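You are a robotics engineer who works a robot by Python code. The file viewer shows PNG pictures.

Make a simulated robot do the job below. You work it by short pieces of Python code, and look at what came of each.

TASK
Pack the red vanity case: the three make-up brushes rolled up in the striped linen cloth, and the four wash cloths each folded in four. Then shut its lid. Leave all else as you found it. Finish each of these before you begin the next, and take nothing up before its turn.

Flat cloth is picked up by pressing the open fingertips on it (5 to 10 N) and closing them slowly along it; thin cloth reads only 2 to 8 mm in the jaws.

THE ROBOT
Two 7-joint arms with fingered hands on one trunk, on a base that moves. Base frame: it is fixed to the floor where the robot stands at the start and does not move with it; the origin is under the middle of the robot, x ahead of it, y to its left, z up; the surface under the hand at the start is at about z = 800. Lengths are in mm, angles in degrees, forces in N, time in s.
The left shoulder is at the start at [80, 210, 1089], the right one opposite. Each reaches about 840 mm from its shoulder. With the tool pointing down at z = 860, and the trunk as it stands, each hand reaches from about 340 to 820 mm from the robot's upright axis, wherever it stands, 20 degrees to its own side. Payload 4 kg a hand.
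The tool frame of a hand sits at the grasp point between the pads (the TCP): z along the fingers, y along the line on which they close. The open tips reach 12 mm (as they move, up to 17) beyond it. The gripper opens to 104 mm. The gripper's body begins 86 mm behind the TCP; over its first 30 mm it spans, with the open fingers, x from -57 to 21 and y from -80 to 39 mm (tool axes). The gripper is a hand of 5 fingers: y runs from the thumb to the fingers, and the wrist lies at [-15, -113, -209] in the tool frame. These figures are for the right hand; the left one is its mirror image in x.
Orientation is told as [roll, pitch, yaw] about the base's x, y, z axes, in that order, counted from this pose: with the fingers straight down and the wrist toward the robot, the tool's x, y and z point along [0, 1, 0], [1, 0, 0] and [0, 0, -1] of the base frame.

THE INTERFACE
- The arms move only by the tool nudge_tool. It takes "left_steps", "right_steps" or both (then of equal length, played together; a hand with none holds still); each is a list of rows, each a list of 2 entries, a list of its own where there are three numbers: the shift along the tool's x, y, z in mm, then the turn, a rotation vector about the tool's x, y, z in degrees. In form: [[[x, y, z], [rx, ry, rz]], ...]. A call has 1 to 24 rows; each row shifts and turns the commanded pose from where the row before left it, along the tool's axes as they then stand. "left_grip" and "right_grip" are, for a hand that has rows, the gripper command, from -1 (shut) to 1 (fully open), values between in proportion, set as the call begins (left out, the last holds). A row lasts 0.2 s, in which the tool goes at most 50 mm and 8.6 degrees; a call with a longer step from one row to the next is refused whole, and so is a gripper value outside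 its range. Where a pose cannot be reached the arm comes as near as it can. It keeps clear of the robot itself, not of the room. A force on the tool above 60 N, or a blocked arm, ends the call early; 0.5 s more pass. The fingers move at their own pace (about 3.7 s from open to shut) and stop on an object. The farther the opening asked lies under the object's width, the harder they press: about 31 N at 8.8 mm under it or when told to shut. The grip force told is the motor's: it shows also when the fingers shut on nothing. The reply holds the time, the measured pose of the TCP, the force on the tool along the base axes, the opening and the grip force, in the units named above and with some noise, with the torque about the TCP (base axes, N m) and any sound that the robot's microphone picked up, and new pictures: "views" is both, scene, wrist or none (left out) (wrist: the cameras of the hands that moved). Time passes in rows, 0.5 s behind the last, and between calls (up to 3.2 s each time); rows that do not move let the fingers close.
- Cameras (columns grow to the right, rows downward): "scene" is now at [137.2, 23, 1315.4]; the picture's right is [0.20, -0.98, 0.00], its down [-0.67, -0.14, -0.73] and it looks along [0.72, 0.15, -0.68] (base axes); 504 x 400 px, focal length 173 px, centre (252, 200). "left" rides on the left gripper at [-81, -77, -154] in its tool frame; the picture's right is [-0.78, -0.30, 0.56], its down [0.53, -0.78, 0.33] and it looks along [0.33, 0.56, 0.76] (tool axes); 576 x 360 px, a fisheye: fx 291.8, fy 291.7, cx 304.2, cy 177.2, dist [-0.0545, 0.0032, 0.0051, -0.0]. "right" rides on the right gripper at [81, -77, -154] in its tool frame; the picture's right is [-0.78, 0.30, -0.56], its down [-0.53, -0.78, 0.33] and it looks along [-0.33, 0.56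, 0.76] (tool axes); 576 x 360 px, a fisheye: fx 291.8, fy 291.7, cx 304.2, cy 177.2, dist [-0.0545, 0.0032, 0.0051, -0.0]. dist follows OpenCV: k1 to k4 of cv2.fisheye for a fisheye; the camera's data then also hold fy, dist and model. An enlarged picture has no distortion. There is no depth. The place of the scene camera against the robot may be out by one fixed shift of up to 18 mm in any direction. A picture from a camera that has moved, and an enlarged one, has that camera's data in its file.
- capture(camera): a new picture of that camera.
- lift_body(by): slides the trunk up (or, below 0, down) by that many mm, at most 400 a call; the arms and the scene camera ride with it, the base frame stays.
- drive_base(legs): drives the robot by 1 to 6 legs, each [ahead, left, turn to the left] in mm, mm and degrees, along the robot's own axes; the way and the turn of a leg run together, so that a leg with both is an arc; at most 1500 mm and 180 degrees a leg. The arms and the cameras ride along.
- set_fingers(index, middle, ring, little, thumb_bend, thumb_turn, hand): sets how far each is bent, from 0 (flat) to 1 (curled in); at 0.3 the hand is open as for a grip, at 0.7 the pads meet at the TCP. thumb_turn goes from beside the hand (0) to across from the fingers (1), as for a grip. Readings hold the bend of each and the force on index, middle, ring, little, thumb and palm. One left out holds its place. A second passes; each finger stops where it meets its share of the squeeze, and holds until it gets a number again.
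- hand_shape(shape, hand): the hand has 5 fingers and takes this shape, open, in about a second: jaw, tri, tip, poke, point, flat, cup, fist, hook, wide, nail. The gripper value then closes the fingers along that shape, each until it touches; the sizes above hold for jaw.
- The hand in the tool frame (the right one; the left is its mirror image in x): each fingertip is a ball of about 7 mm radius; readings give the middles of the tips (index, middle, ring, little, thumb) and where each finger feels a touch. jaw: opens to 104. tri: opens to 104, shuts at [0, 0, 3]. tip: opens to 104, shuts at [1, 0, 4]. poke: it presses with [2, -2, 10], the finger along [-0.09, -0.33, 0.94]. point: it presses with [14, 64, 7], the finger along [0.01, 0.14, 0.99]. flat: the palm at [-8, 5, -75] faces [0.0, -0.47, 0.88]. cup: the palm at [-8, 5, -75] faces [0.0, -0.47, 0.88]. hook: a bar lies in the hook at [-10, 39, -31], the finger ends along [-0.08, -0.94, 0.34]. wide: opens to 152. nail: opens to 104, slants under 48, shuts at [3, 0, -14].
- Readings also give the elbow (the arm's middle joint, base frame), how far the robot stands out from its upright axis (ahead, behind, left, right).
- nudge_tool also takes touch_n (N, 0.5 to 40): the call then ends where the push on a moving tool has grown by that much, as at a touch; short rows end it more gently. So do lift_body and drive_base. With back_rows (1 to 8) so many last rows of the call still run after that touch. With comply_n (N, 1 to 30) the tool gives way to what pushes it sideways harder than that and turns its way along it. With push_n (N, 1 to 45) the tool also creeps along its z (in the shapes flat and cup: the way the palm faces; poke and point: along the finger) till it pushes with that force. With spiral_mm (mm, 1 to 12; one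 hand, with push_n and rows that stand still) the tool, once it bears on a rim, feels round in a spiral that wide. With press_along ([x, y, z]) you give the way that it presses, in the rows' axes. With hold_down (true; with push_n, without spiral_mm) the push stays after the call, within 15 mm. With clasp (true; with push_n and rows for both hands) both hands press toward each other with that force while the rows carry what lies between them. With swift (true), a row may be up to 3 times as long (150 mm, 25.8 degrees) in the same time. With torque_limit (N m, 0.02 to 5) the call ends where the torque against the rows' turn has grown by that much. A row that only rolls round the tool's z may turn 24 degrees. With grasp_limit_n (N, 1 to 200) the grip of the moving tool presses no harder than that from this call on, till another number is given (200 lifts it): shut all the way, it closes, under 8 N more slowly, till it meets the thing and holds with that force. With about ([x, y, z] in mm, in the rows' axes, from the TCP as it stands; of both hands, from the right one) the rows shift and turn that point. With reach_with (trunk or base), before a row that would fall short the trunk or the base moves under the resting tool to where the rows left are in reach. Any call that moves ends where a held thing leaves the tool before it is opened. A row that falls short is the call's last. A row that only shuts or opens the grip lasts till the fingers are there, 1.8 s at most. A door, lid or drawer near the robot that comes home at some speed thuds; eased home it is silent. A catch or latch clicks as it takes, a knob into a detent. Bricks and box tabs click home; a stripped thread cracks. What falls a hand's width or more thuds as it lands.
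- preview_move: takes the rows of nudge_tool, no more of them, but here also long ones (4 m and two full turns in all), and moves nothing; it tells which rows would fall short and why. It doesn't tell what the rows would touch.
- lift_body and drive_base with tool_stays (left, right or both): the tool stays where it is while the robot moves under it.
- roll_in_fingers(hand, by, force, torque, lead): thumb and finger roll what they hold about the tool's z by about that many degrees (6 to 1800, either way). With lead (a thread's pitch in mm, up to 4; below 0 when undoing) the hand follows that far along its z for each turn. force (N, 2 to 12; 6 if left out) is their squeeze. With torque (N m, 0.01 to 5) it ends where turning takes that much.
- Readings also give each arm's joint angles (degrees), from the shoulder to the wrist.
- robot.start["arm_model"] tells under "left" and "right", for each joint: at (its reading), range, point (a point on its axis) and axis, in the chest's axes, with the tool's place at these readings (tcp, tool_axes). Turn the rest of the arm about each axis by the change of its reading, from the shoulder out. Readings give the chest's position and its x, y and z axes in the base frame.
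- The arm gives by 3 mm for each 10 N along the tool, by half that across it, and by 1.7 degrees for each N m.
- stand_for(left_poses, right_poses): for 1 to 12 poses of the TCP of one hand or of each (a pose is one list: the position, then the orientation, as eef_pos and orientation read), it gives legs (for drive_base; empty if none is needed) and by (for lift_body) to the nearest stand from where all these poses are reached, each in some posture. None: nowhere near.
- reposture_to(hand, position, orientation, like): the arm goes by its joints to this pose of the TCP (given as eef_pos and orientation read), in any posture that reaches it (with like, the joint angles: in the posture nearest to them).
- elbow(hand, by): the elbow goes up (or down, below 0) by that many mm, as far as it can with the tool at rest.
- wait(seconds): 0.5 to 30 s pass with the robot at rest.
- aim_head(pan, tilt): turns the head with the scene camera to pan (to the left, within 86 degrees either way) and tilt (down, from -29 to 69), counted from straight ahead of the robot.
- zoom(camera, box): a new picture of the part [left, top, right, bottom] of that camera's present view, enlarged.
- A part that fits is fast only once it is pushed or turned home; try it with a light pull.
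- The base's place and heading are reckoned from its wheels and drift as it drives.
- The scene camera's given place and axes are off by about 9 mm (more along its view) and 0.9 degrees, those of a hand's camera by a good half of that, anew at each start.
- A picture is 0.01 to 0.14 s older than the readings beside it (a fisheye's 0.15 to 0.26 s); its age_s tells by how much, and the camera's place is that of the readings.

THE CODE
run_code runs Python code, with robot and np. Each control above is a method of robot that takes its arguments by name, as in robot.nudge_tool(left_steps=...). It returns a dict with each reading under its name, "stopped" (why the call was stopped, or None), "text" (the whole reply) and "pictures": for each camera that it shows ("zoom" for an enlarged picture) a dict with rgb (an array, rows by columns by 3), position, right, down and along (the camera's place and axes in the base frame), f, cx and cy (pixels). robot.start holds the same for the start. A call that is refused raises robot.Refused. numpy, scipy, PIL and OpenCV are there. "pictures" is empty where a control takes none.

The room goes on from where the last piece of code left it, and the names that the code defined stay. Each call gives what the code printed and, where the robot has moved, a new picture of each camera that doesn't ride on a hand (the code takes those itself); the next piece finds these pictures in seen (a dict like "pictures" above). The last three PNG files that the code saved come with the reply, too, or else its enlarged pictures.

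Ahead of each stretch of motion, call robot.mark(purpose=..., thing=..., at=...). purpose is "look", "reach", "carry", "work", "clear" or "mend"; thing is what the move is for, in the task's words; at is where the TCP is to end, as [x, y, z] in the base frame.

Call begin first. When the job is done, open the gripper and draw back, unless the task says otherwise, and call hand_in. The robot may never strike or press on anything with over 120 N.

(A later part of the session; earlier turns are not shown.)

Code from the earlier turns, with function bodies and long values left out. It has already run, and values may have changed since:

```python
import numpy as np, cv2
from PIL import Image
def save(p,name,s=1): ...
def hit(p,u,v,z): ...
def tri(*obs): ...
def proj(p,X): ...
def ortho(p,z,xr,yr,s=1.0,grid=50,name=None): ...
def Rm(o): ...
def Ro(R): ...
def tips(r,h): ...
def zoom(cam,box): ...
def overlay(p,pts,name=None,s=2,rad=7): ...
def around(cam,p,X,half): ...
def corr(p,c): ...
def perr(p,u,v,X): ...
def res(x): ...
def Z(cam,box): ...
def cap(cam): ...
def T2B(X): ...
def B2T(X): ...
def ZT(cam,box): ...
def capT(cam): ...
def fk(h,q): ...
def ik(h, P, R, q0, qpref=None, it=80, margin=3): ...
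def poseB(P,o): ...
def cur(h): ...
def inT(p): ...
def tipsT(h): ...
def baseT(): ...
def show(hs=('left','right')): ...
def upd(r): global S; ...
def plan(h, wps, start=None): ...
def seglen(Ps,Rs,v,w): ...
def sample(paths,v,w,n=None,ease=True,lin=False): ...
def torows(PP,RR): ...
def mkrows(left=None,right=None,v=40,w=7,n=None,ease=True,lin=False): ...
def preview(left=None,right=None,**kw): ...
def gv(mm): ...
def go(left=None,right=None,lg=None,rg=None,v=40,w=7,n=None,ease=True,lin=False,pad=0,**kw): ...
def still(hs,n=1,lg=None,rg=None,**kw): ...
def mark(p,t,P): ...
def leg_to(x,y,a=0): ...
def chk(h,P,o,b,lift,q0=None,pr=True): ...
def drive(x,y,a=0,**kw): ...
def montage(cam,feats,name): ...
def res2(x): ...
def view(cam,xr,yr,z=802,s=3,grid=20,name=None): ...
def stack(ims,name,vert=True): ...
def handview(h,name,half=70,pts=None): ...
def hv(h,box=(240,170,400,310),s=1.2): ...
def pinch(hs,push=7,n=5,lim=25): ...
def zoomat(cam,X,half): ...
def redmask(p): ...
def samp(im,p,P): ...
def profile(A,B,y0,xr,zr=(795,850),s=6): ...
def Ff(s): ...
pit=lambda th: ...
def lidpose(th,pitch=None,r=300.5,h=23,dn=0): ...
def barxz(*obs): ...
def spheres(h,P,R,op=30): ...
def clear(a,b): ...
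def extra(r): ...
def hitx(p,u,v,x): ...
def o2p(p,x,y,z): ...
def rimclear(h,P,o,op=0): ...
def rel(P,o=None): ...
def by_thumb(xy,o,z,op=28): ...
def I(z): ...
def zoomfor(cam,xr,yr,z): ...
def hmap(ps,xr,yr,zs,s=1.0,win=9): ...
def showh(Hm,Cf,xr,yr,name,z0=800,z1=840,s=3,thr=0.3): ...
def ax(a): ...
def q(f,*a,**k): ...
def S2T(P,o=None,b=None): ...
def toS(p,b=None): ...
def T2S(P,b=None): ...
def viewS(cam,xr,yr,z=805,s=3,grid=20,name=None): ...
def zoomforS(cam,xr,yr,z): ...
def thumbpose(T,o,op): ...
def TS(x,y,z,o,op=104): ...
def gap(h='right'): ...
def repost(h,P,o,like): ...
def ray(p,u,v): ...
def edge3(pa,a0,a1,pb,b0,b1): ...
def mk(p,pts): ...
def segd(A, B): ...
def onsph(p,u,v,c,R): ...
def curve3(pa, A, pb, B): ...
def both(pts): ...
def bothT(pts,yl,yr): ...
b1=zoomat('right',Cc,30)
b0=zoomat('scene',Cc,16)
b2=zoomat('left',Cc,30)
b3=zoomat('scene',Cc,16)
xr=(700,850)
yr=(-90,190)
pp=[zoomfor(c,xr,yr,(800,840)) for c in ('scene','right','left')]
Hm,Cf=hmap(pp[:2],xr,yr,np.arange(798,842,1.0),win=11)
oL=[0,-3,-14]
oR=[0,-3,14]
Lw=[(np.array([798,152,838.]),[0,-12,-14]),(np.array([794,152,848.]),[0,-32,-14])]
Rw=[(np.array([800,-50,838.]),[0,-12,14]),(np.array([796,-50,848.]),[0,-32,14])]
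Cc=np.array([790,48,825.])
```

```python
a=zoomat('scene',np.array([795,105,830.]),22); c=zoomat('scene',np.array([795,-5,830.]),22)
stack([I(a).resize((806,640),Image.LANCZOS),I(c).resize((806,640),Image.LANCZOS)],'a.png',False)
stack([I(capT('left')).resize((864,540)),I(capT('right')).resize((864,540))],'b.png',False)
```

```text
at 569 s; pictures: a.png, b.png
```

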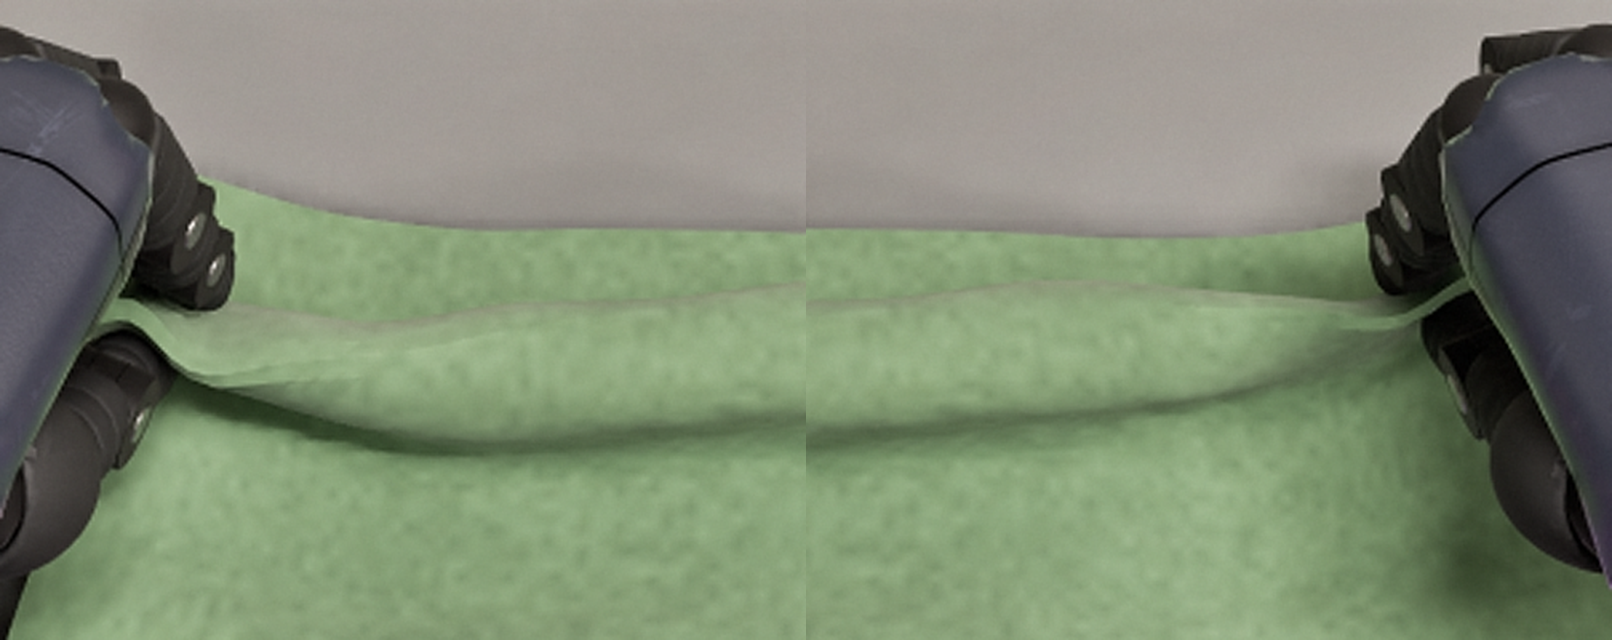

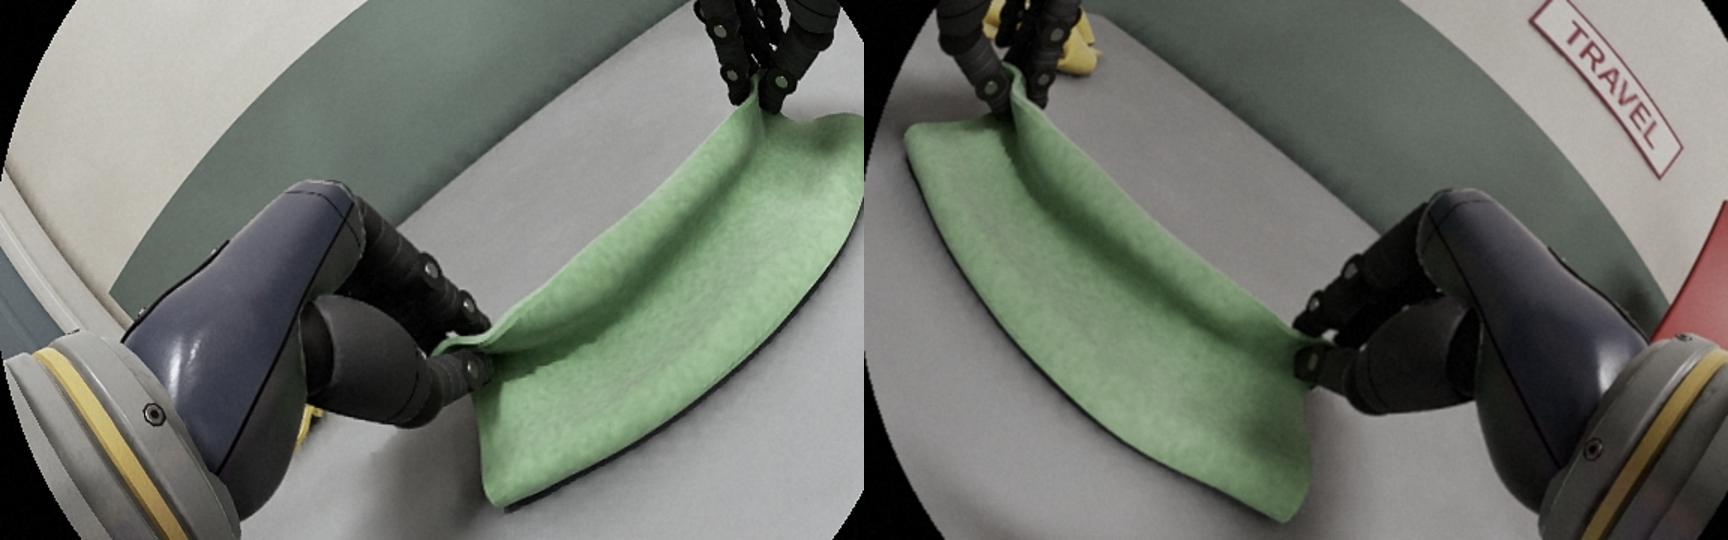

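```python
pts=[(812,853,-30),(828,843,-26),(828,829,-22),(814,826,-20),(797,826,-18)]
Lw,Rw=bothT(pts,152,-50)
print(q(preview,Lw,Rw).split('\n')[0])
go(left=Lw,right=Rw,v=9,w=6); show(['left','right']); print(gap('left'),gap('right'))
a=zoomat('scene',np.array([795,105,820.]),24); c=zoomat('scene',np.array([795,-5,820.]),24)
stack([I(a).resize((806,640),Image.LANCZOS),I(c).resize((806,640),Image.LANCZOS)],'a.png',False)
stack([I(capT('left')).resize((864,540)),I(capT('right')).resize((864,540))],'b.png',False)
```

```text
every row is in reach
left [797.8 152.1 826.1] [  0.  -18.2 -13.9] open 0.0 gf 20.2 F [ 2.9 -0.2 -0.4] ff [0.0, 0.1, 0.0, 0.1, 0.0, 0.1] q [75, 27, -108, 116, -1, -57, 33] el [429. 409. 892.]
right [797.1 -49.8 826.2] [  0.  -18.2  14. ] open 0.0 gf 20.5 F [ 3.1 -0.8  0.4] ff [0.0, 0.1, 0.1, 0.0, 0.1, 0.0] q [56, 64, -118, 117, -2, -57, 80] el [ 549. -392. 1034.]
t 572.1 base [331.8  52.1   0.2] chest z 1156.3 stopped None
[16.5, 19.6] [16.0, 17.9]
at 572 s; pictures: scene, a.png, b.png
```

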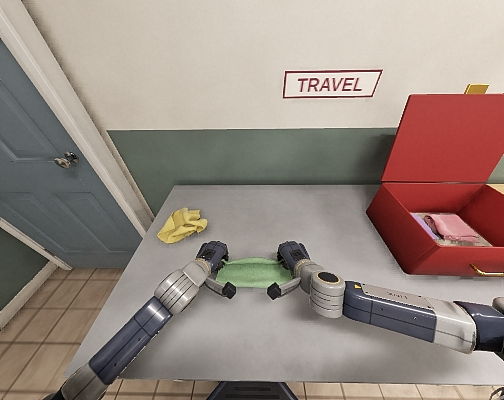

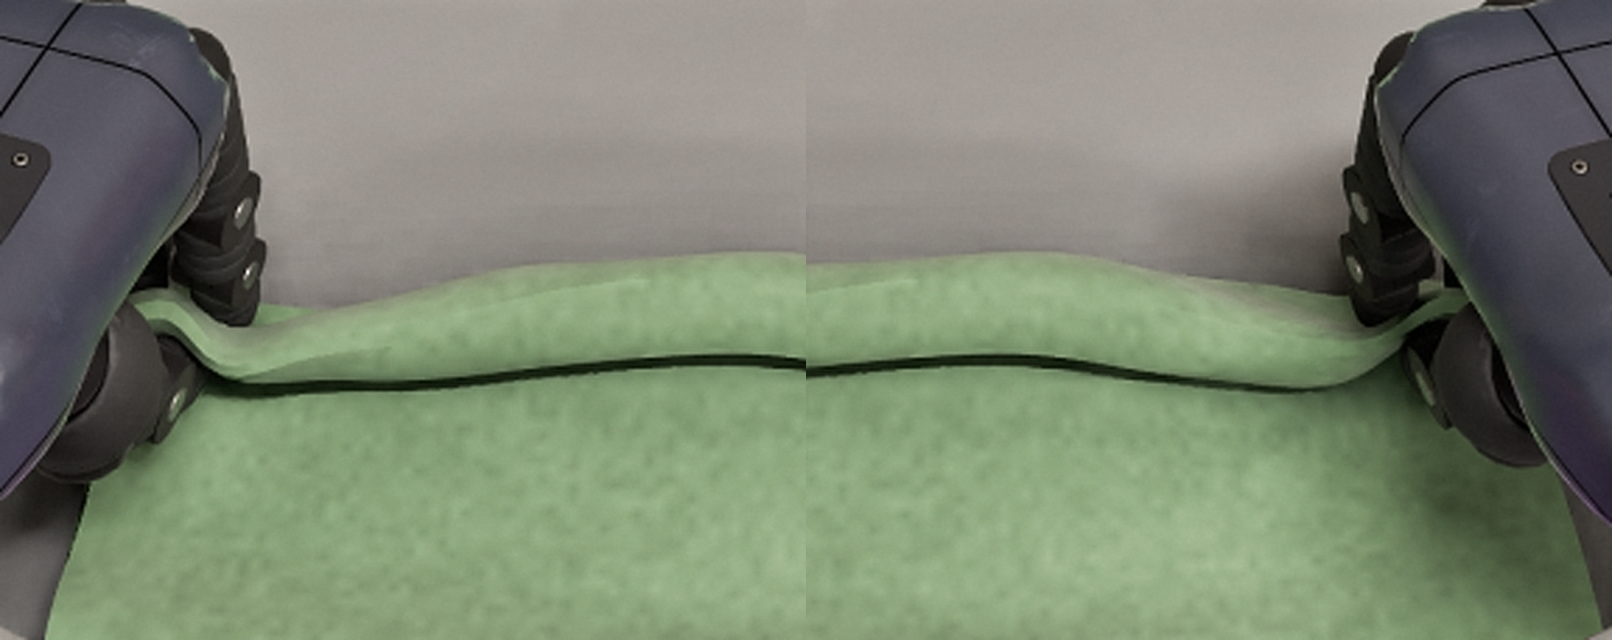

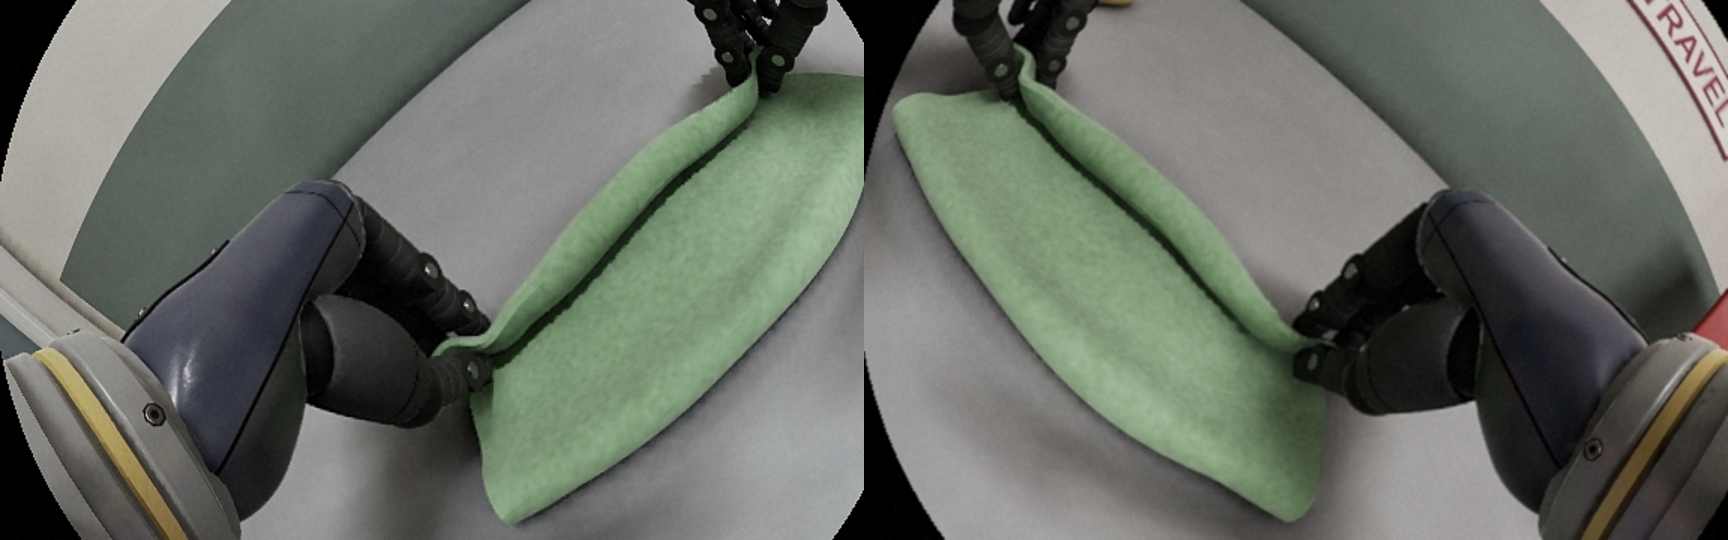

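```python
view('scene',(670,890),(-120,220),812,3.5,20,'a.png')
xr=(690,850); yr=(-60,160)
pp=[zoomfor(c,xr,yr,(800,840)) for c in ('scene','right','left')]
Hm,Cf=hmap(pp,xr,yr,np.arange(798,850,1.0),win=9)
showh(Hm,Cf,xr,yr,'b.png',800,845,4,0.2)
for y in (110,80,50,20,-10):
    print(y,[int(Hm[xr[1]-x,yr[1]-y]) for x in range(700,845,8)])
```

```text
110 [849, 837, 810, 798, 816, 813, 812, 810, 810, 821, 817, 815, 832, 810, 839, 833, 835, 845, 802]
80 [808, 820, 805, 798, 816, 813, 812, 810, 810, 810, 816, 814, 834, 833, 840, 849, 848, 802, 799]
50 [844, 826, 806, 830, 816, 812, 810, 809, 809, 809, 809, 817, 814, 833, 830, 847, 811, 803, 800]
20 [843, 812, 798, 817, 817, 812, 810, 809, 810, 810, 819, 816, 813, 830, 828, 812, 810, 824, 807]
-10 [827, 813, 835, 830, 804, 813, 811, 809, 809, 808, 817, 814, 826, 824, 822, 826, 821, 814, 807]
at 572 s; pictures: a.png, b.png
```

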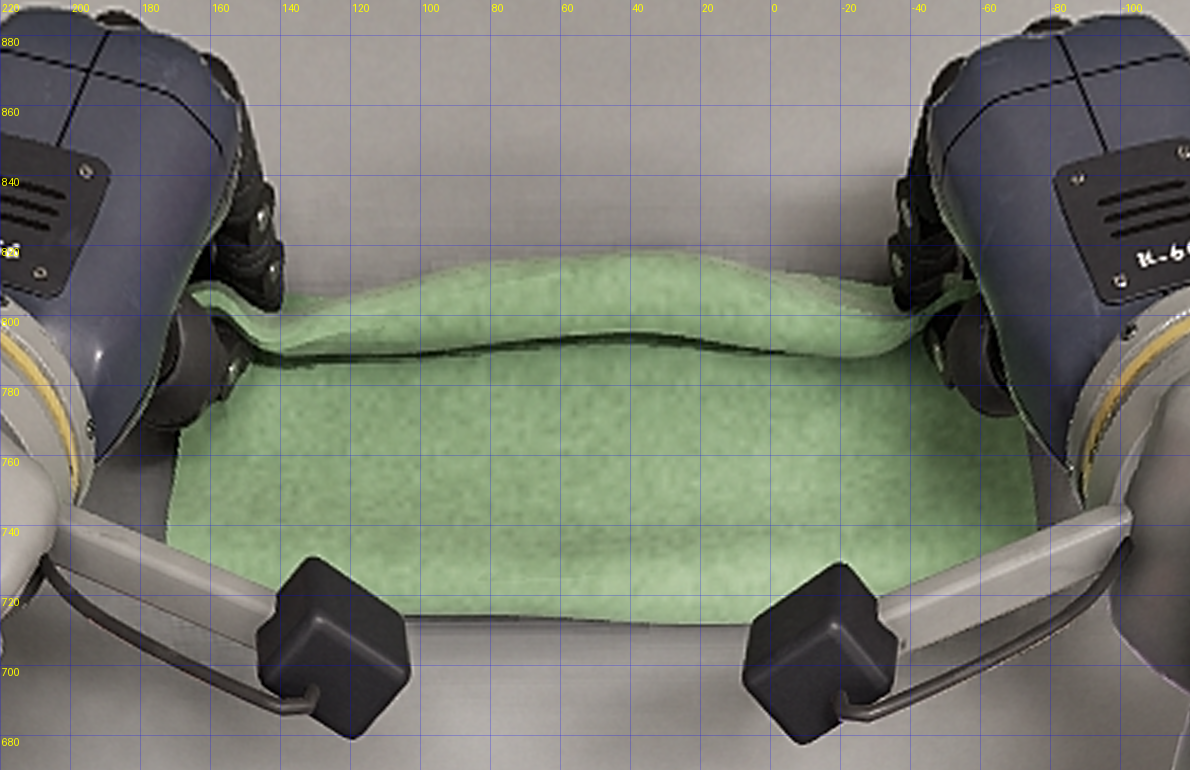

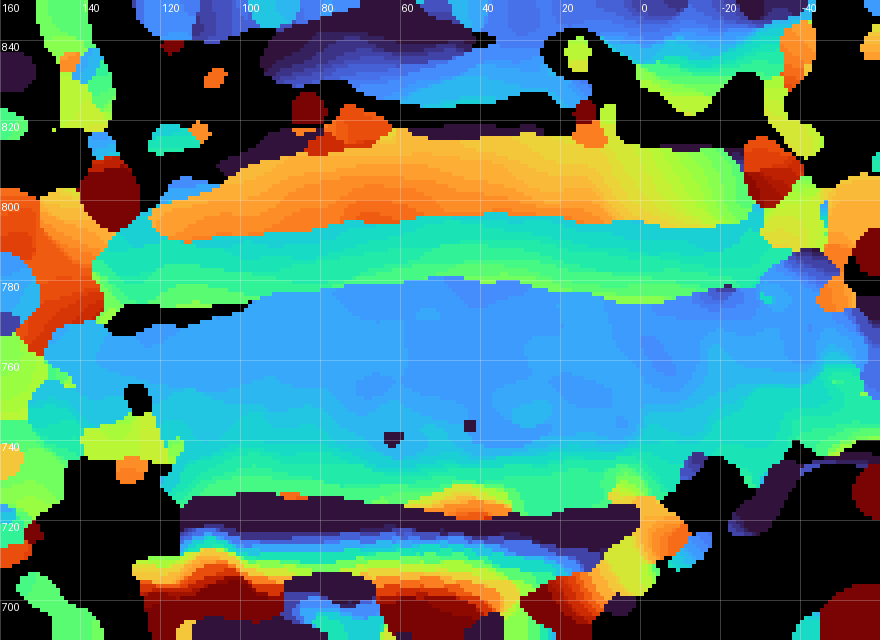

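```python
ylg,yrg=154,-51
L1,R1=bothT([(800,880,-16),(825,980,-15),(853,1054,-15)],ylg,yrg)
print(q(preview,L1,R1).split('\n')[0])
mark('mend','green wash cloth',[780,yrg,862])
go(left=L1,right=R1,v=26,pad=3); show(['left','right']); print(gap('left'),gap('right'))
Cc=np.array([850,48,930.])
ps=zoomat('scene',Cc,60); pl=zoomat('left',Cc,130); pr=zoomat('right',Cc,130)
stack([I(ps),I(pl),I(pr)],'a.png',False)
```

```text
every row is in reach
left [ 852.7  153.9 1052.9] [  0.1 -15.2 -14.4] open 0.0 gf 19.7 F [-0.1 -1.2 -0.2] ff [0.1, 0.0, 0.0, 0.0, 0.0, 0.1] q [30, 64, -51, 113, 36, -95, 35] el [ 631.  414. 1014.]
right [ 853.3  -50.  1053.7] [  0.  -15.2  14. ] open 0.0 gf 20.1 F [0.8 0.  0.1] ff [0.1, 0.0, 0.0, 0.1, 0.1, 0.0] q [47, 97, -78, 113, 58, -67, 60] el [ 599. -385. 1191.]
t 575.6 base [331.8  52.1   0.2] chest z 1156.7 stopped None
[16.5, 19.6] [16.0, 17.9]
at 577 s; pictures: scene, a.png
```

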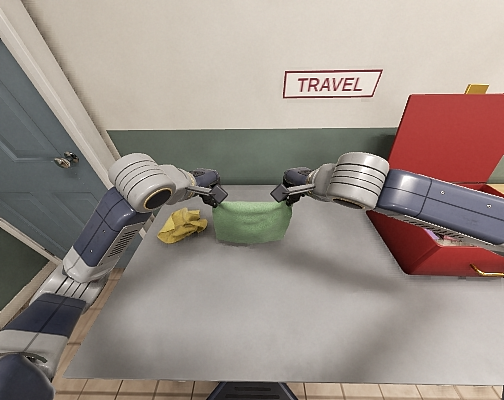

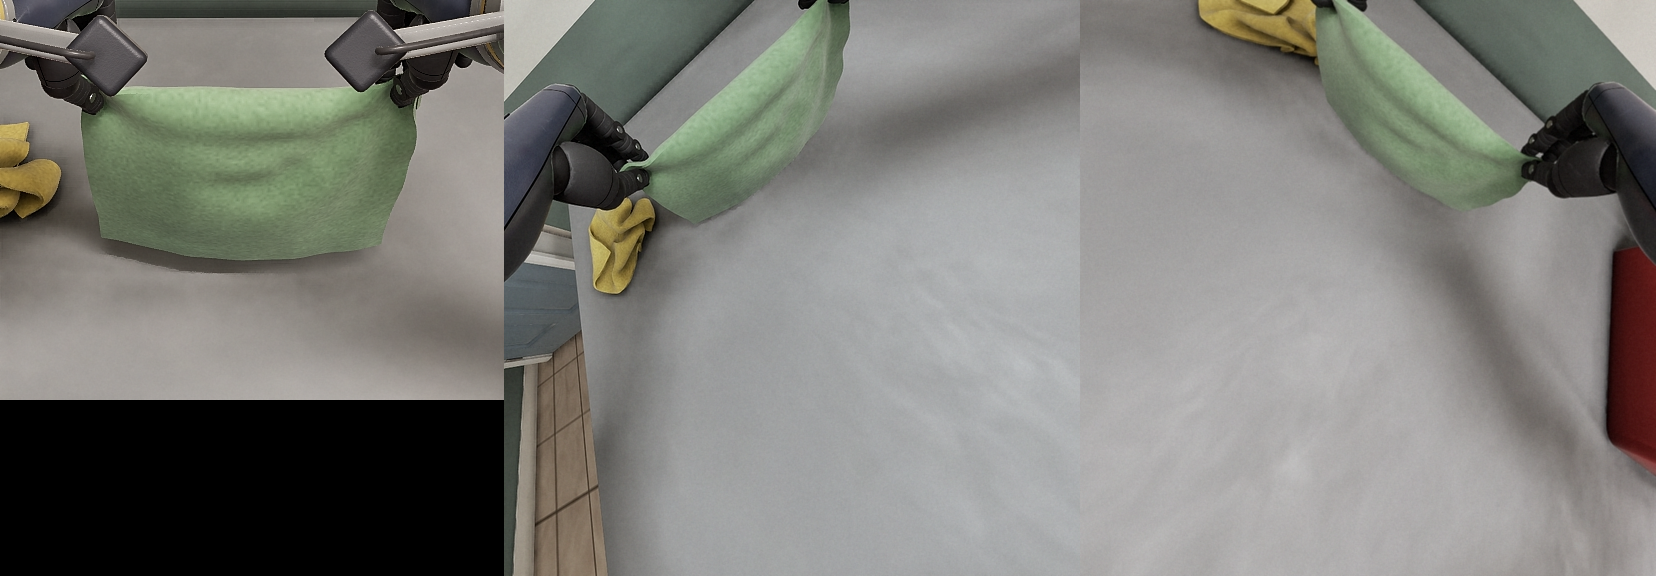

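```python
ps=zoomat('scene',Cc,45); pl=zoomat('left',Cc,75); pr=zoomat('right',Cc,75)
stack([I(ps),I(pl),I(pr)],'a.png',False)
```

```text
at 578 s; pictures: a.png
```

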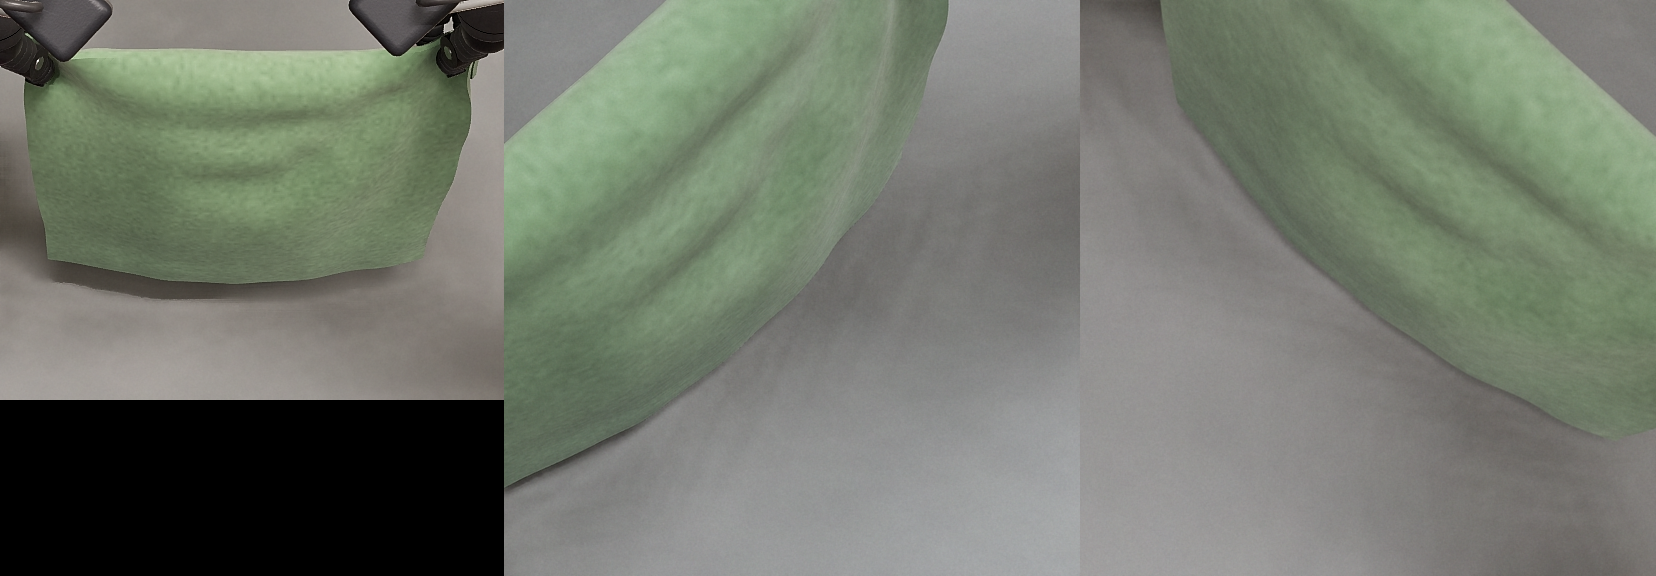

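```python
print(tri((ps,48,259),(pr,96,102)), tri((ps,423,260),(pl,392,172),(pr,535,437)))
print(curve3(ps,[(140,277),(240,283),(330,272)],pr,np.array([(96,102),(140,175),(210,252),(300,320),(390,377),(455,405),(535,437)],float)))
```

```text
(array([866.9, 184.5, 852.9]), [0.0, 0.0]) (array([881.1, -63. , 828.1]), [2.4, 3.2, 0.8])
[(array([847.7, 121.9, 860.6]), [0.1, 0.1]), (array([846.7,  58.8, 855.4]), [0.1, 0.1]), (array([850.9,   1.9, 861.1]), [0.2, 0.2])]
at 578 s; pictures: none, as the robot has not moved
```

```python
L1,R1=bothT([(850,1015,-15),(824,997,-15),(790,975,-15),(752,934,-15),(727,897,-15)],ylg,yrg)
print(q(preview,L1,R1).split('\n')[0])
go(left=L1,right=R1,v=18,pad=1); show(['left','right']); print(gap('left'),gap('right'))
Cc=np.array([800,48,830.])
stack([I(zoomat('scene',Cc,55)),I(capT('left')),I(capT('right'))],'a.png',False)
view('scene',(700,900),(-110,210),805,3,20,'b.png')
```

```text
every row is in reach
left [726.4 153.1 898.2] [ -0.  -14.7 -13.7] open 0.0 gf 19.9 F [ 3.3 -1.8  1.2] ff [0.0, 0.0, 0.1, 0.0, 0.1, 0.0] q [71, 29, -105, 136, 2, -81, 34] el [441. 414. 897.]
right [726.3 -51.8 897.8] [ -0.2 -14.7  14. ] open 0.0 gf 20.4 F [-0.2  0.7 -0.2] ff [0.1, 0.0, 0.0, 0.0, 0.0, 0.1] q [56, 75, -114, 136, 11, -72, 82] el [ 562. -405. 1088.]
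t 580.6 base [331.8  52.1   0.2] chest z 1157.0 stopped None
[16.5, 19.6] [16.0, 17.9]
at 581 s; pictures: scene, a.png, b.png
```

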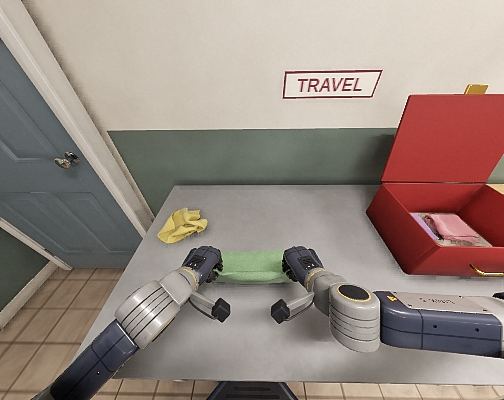

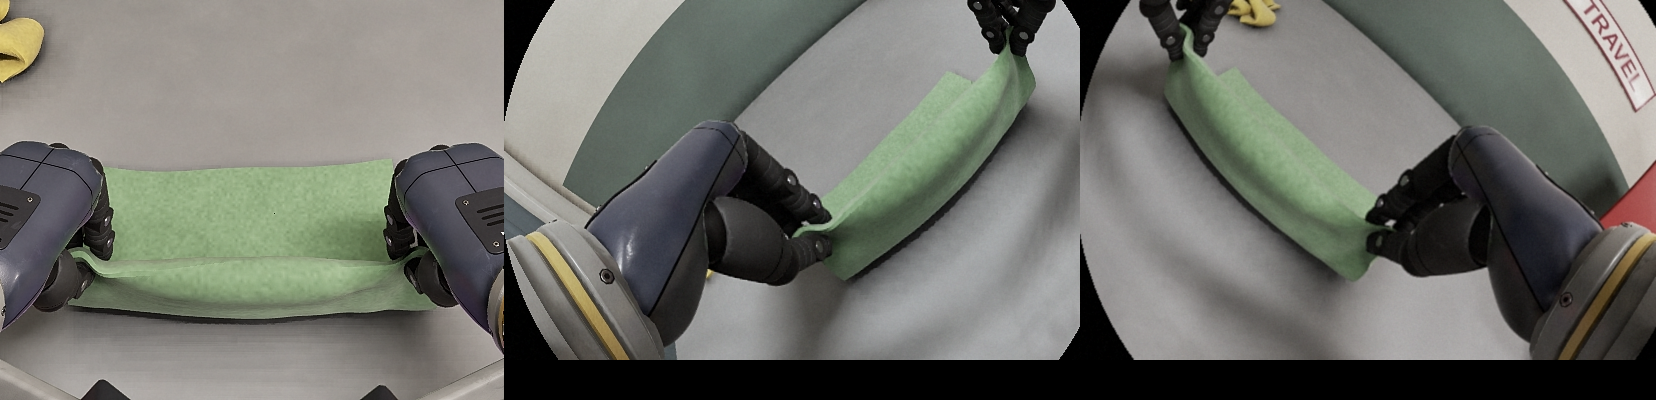

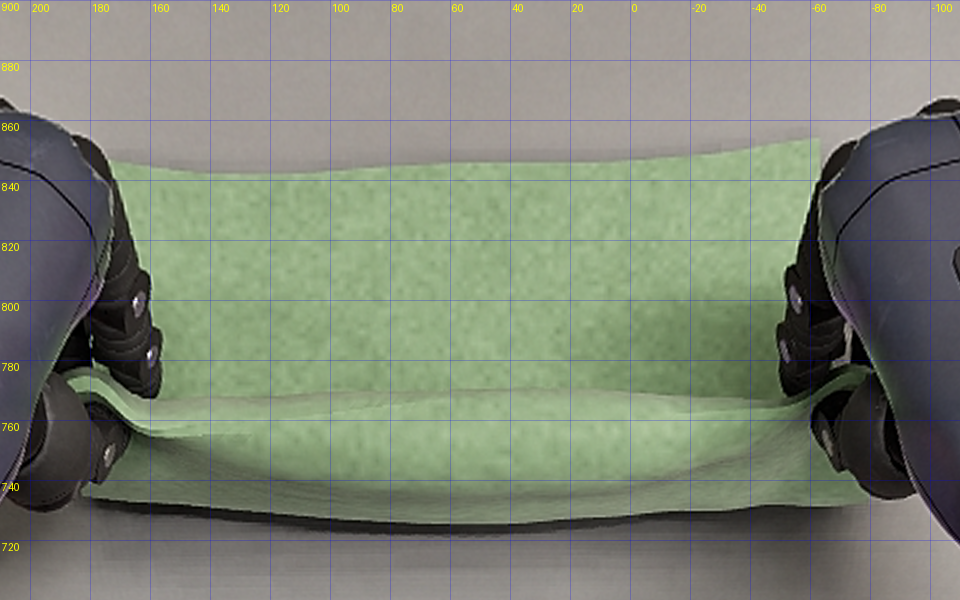

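```python
Lw=[(np.array([748,157,892.]),[0,-17,-14]),(np.array([769,161,878.]),[0,-20,-14]),(np.array([786,163,858.]),[0,-22,-14])]
Rw=[(np.array([750,-48,892.]),[0,-17,14]),(np.array([774,-44,878.]),[0,-20,14]),(np.array([792,-42,858.]),[0,-22,14])]
go(left=Lw,right=Rw,v=14); 
view('scene',(700,900),(-110,210),805,3,20,'b.png')
still(['left','right'],n=1,lg=44,rg=46); show(['left','right'])
Cc=np.array([790,55,820.])
stack([I(zoomat('scene',Cc,50)),I(capT('left')),I(capT('right'))],'a.png',False)
```

```text
left [786.2 163.3 857.6] [  0.2 -22.2 -14.1] open 44.4 gf 0.1 F [ 0.  -1.2  1.5] ff [0.1, 0.0, 0.1, 0.1, 0.1, 0.0] q [80, 31, -113, 123, -2, -57, 37] el [420. 430. 905.]
right [792.  -41.7 857.4] [ -0.1 -21.9  14.1] open 46.9 gf 0.1 F [-1.2 -0.7  0.4] ff [0.0, 0.0, 0.1, 0.0, 0.1, 0.0] q [54, 68, -118, 122, -4, -61, 84] el [ 562. -392. 1053.]
t 584.0 base [331.8  52.1   0.2] chest z 1156.7 stopped None
at 584 s; pictures: scene, b.png, a.png
```

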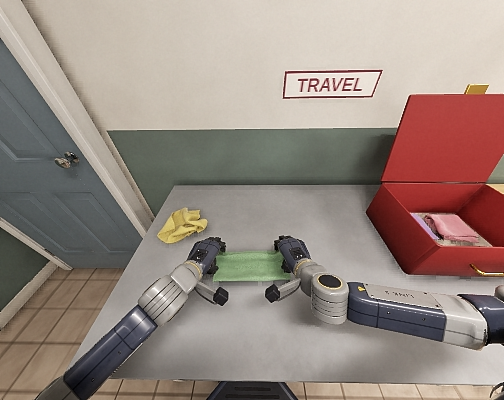

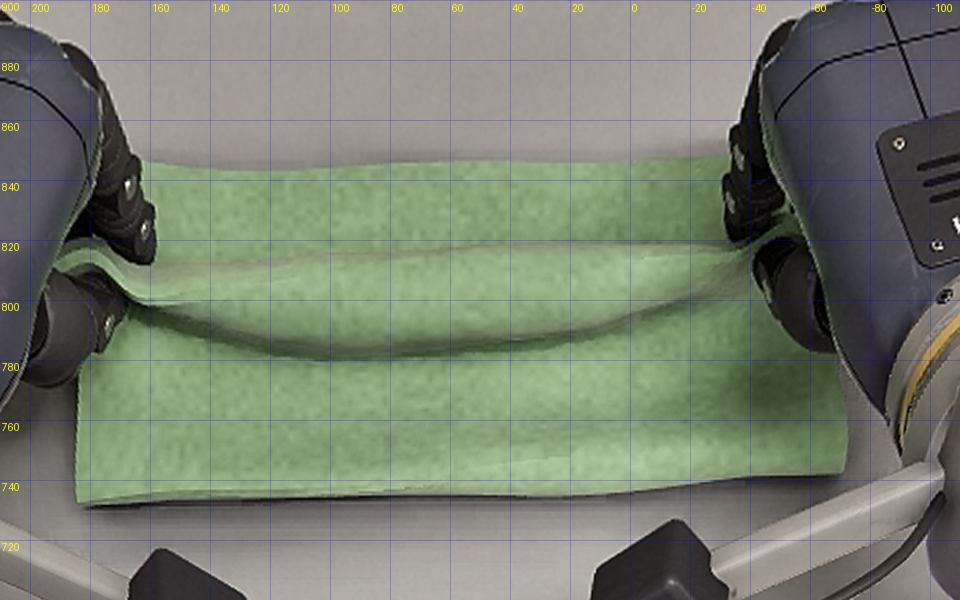

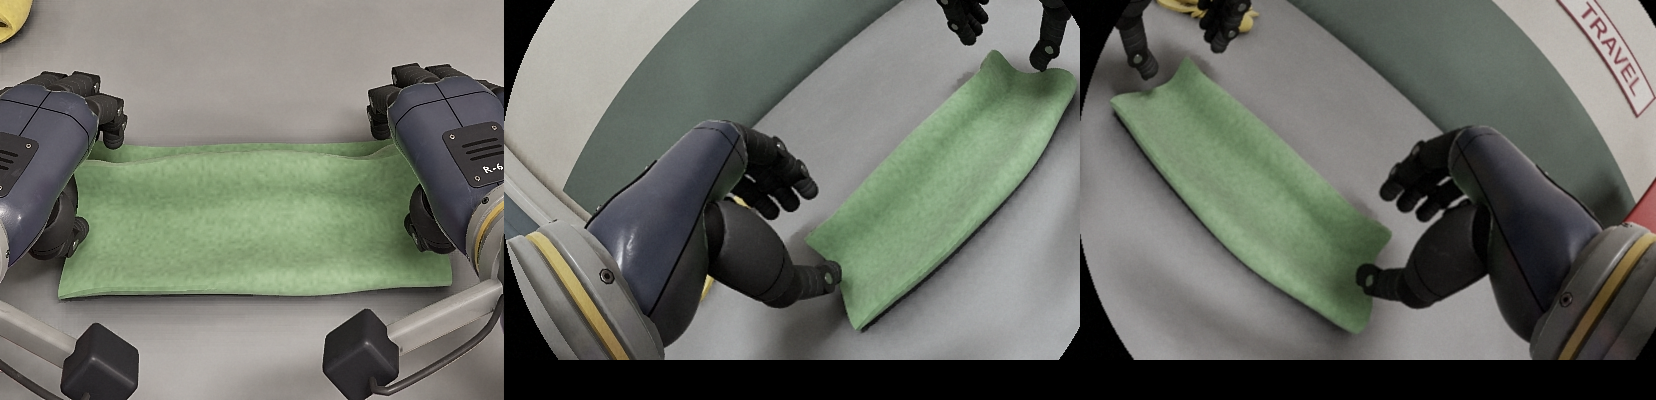

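```python
mark('clear','green wash cloth',[830,-60,940])
Lw=[(np.array([795,175,890.]),[0,-15,-14]),(np.array([850,270,950.]),[0,-5,-20])]
Rw=[(np.array([800,-50,890.]),[0,-14,25]),(np.array([835,-60,935.]),[0,-1.5,75])]
go(left=Lw,right=Rw,v=28,w=7); show(['left','right'])
view('scene',(690,910),(-110,230),812,3,20,'a.png')
a2=zoomat('left',np.array([825,160,815.]),45); a3=zoomat('right',np.array([830,-50,815.]),45); a4=zoomat('right',np.array([820,70,815.]),70)
stack([I(a2),I(a3),I(a4)],'b.png',False)
```

```text
left [850.4 269.6 949.5] [ -0.2  -5.1 -20. ] open 44.4 gf 0.1 F [ 0.6 -1.6  0.1] ff [0.1, 0.0, 0.1, 0.0, 0.0, 0.0] q [57, 57, -64, 107, 52, -80, 12] el [530. 485. 987.]
right [835.4 -60.3 935.9] [ 0.  -1.6 74.9] open 47.1 gf 0.1 F [ 1.1 -1.7 -0.5] ff [0.1, 0.1, 0.0, 0.0, 0.0, 0.0] q [44, 68, -68, 87, 90, -78, -38] el [ 598. -357. 1038.]
t 588.6 base [331.8  52.1   0.2] chest z 1156.3 stopped None
at 589 s; pictures: scene, a.png, b.png
```

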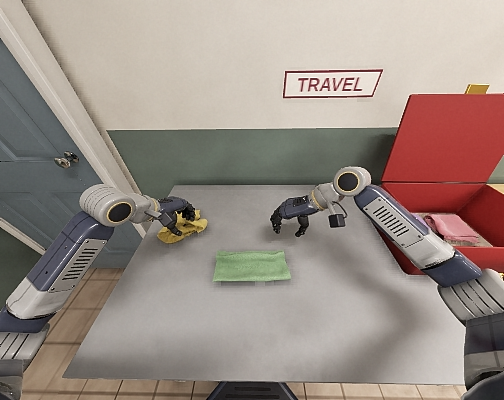

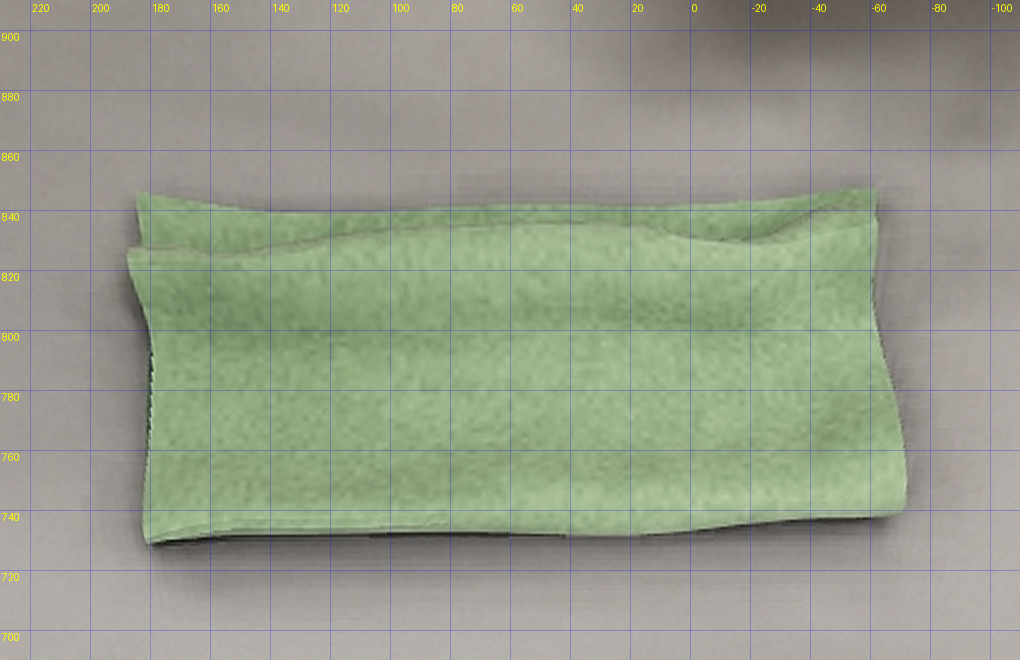

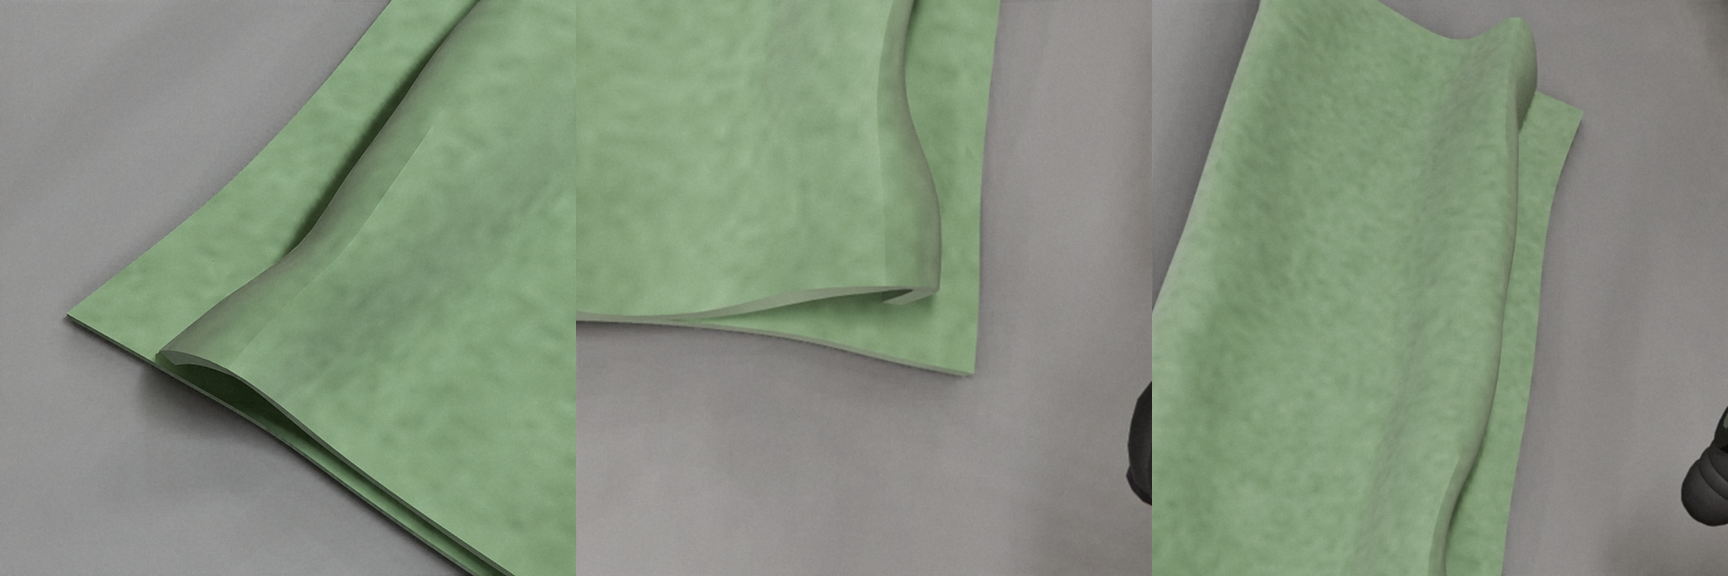

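```python
oL=[0,-10,-14]; oR=[0,-10,14]
Lw=[(np.array([785,200,905.]),[0,-8,-16]),(np.array([744,156,850.]),oL),(np.array([743,156,818.]),oL)]
Rw=[(np.array([785,-52,900.]),[0,-6,40]),(np.array([750,-46,852.]),oR),(np.array([749,-46,818.]),oR)]
print(q(preview,Lw,Rw).split('\n')[0], clear(spheres('left',Lw[-1][0],Rm(oL),30),spheres('right',Rw[-1][0],Rm(oR),30))[0])
mark('mend','green wash cloth',Rw[-1][0])
go(left=Lw,right=Rw,lg=32,rg=32,v=24,w=7); show(['left','right'])
print(tipsT('left').round()[[0,1,4]].tolist(),tipsT('right').round()[[0,1,4]].tolist())
stack([I(zoomat('left',cur('right')[0],50)),I(zoomat('right',cur('left')[0],50))],'a.png',False)
```

```text
every row is in reach 43
left [742.9 155.9 817.6] [  0.3  -9.7 -14.1] open 30.1 gf 0.1 F [ 0.9 -1.   1.6] ff [0.0, 0.1, 0.0, 0.0, 0.0, 0.0] q [76, 33, -115, 123, 2, -68, 39] el [434. 436. 909.]
right [748.7 -46.  817.6] [  0.1 -10.2  14.1] open 31.5 gf 0.1 F [ 2.2 -2.1  0.9] ff [0.0, 0.0, 0.0, 0.0, 0.0, 0.0] q [75, 35, -114, 122, 3, -67, 41] el [ 441. -330.  915.]
t 591.6 base [331.8  52.1   0.2] chest z 1156.5 stopped None
[[764.0, 144.0, 818.0], [768.0, 161.0, 818.0], [721.0, 162.0, 811.0]] [[770.0, -34.0, 817.0], [774.0, -51.0, 818.0], [727.0, -52.0, 811.0]]
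at 592 s; pictures: scene, a.png
```

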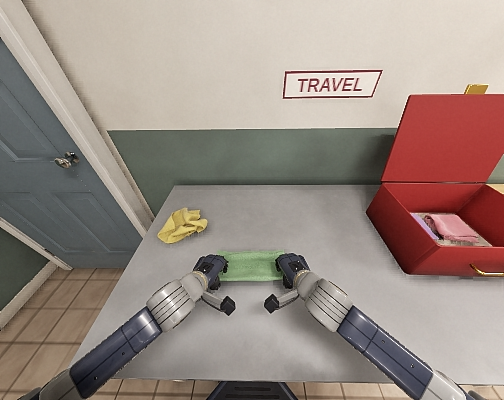

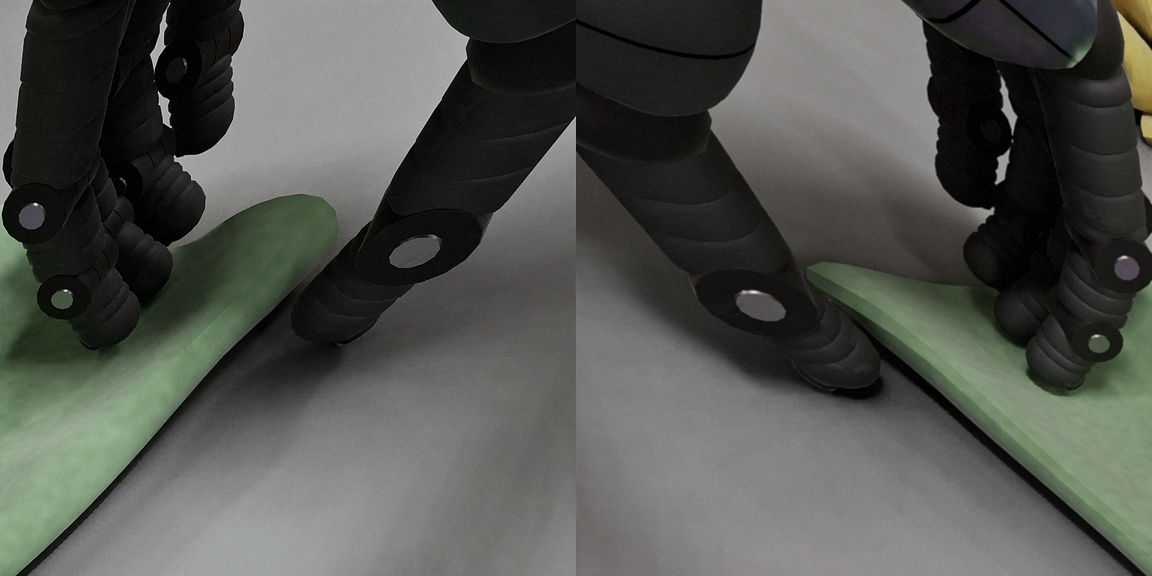

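```python
pinch(['left','right'],push=6); print(gap('left'),gap('right'))
stack([I(zoomat('left',cur('right')[0],50)),I(zoomat('right',cur('left')[0],50))],'a.png',False)
```

```text
left [742.6 154.1 816.7] [  0.1 -10.  -14.3] open 0.0 gf 24.7 F [ 0.5 -3.9  5.7] ff [0.1, 0.0, 0.0, 0.0, 0.0, 0.1] q [76, 33, -115, 123, 2, -67, 39] el [434. 436. 909.]
right [749.5 -44.9 815.9] [  0.2 -10.6  14.2] open 0.0 gf 24.9 F [ 2.1 -0.6  6.3] ff [0.0, 0.0, 0.0, 0.1, 0.0, 0.0] q [75, 35, -114, 122, 2, -66, 41] el [ 441. -330.  915.]
t 595.1 base [331.8  52.    0.2] chest z 1156.5 stopped None
[16.5, 20.5] [17.1, 20.0]
at 595 s; pictures: scene, a.png
```

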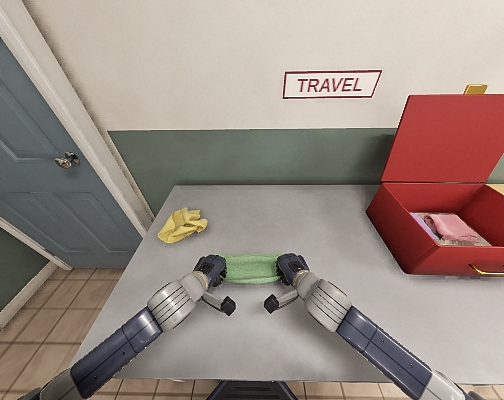

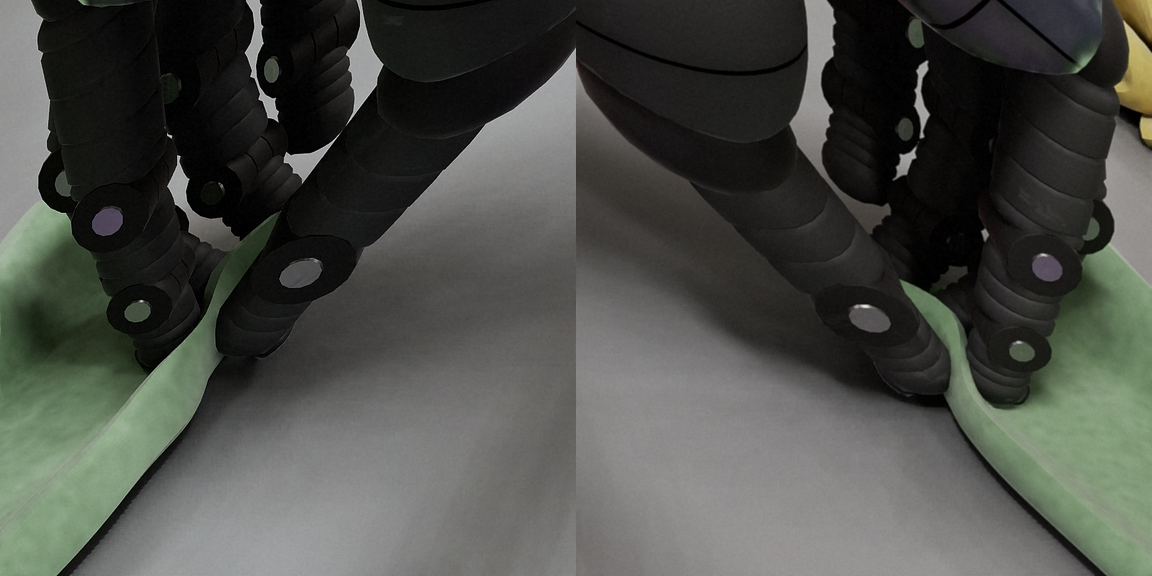

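```python
L1,R1=bothT([(762,865,-8),(805,920,-6),(850,950,-6)],155,-46)
go(left=L1,right=R1,v=22,pad=3); show(['left','right']); print(gap('left'),gap('right'))
Cc=np.array([850,55,890.])
ps=zoomat('scene',Cc,48); pl=zoomat('left',Cc,110); pr=zoomat('right',Cc,110)
stack([I(ps),I(pl),I(pr)],'a.png',False)
```

```text
left [851.1 156.9 947.2] [ -0.1  -5.9 -13.6] open 0.0 gf 25.2 F [ 0.2  0.1 -0.9] ff [0.0, 0.0, 0.0, 0.1, 0.1, 0.0] q [35, 54, -62, 109, 32, -88, 34] el [596. 416. 973.]
right [851.5 -46.3 946.4] [-0.3 -5.5 13.8] open 0.0 gf 25.2 F [ 1.4 -1.9  0.8] ff [0.0, 0.0, 0.1, 0.0, 0.1, 0.0] q [35, 56, -64, 108, 33, -88, 35] el [ 599. -309.  979.]
t 597.6 base [331.8  52.1   0.2] chest z 1155.7 stopped None
[15.9, 19.1] [16.1, 20.8]
at 599 s; pictures: scene, a.png
```

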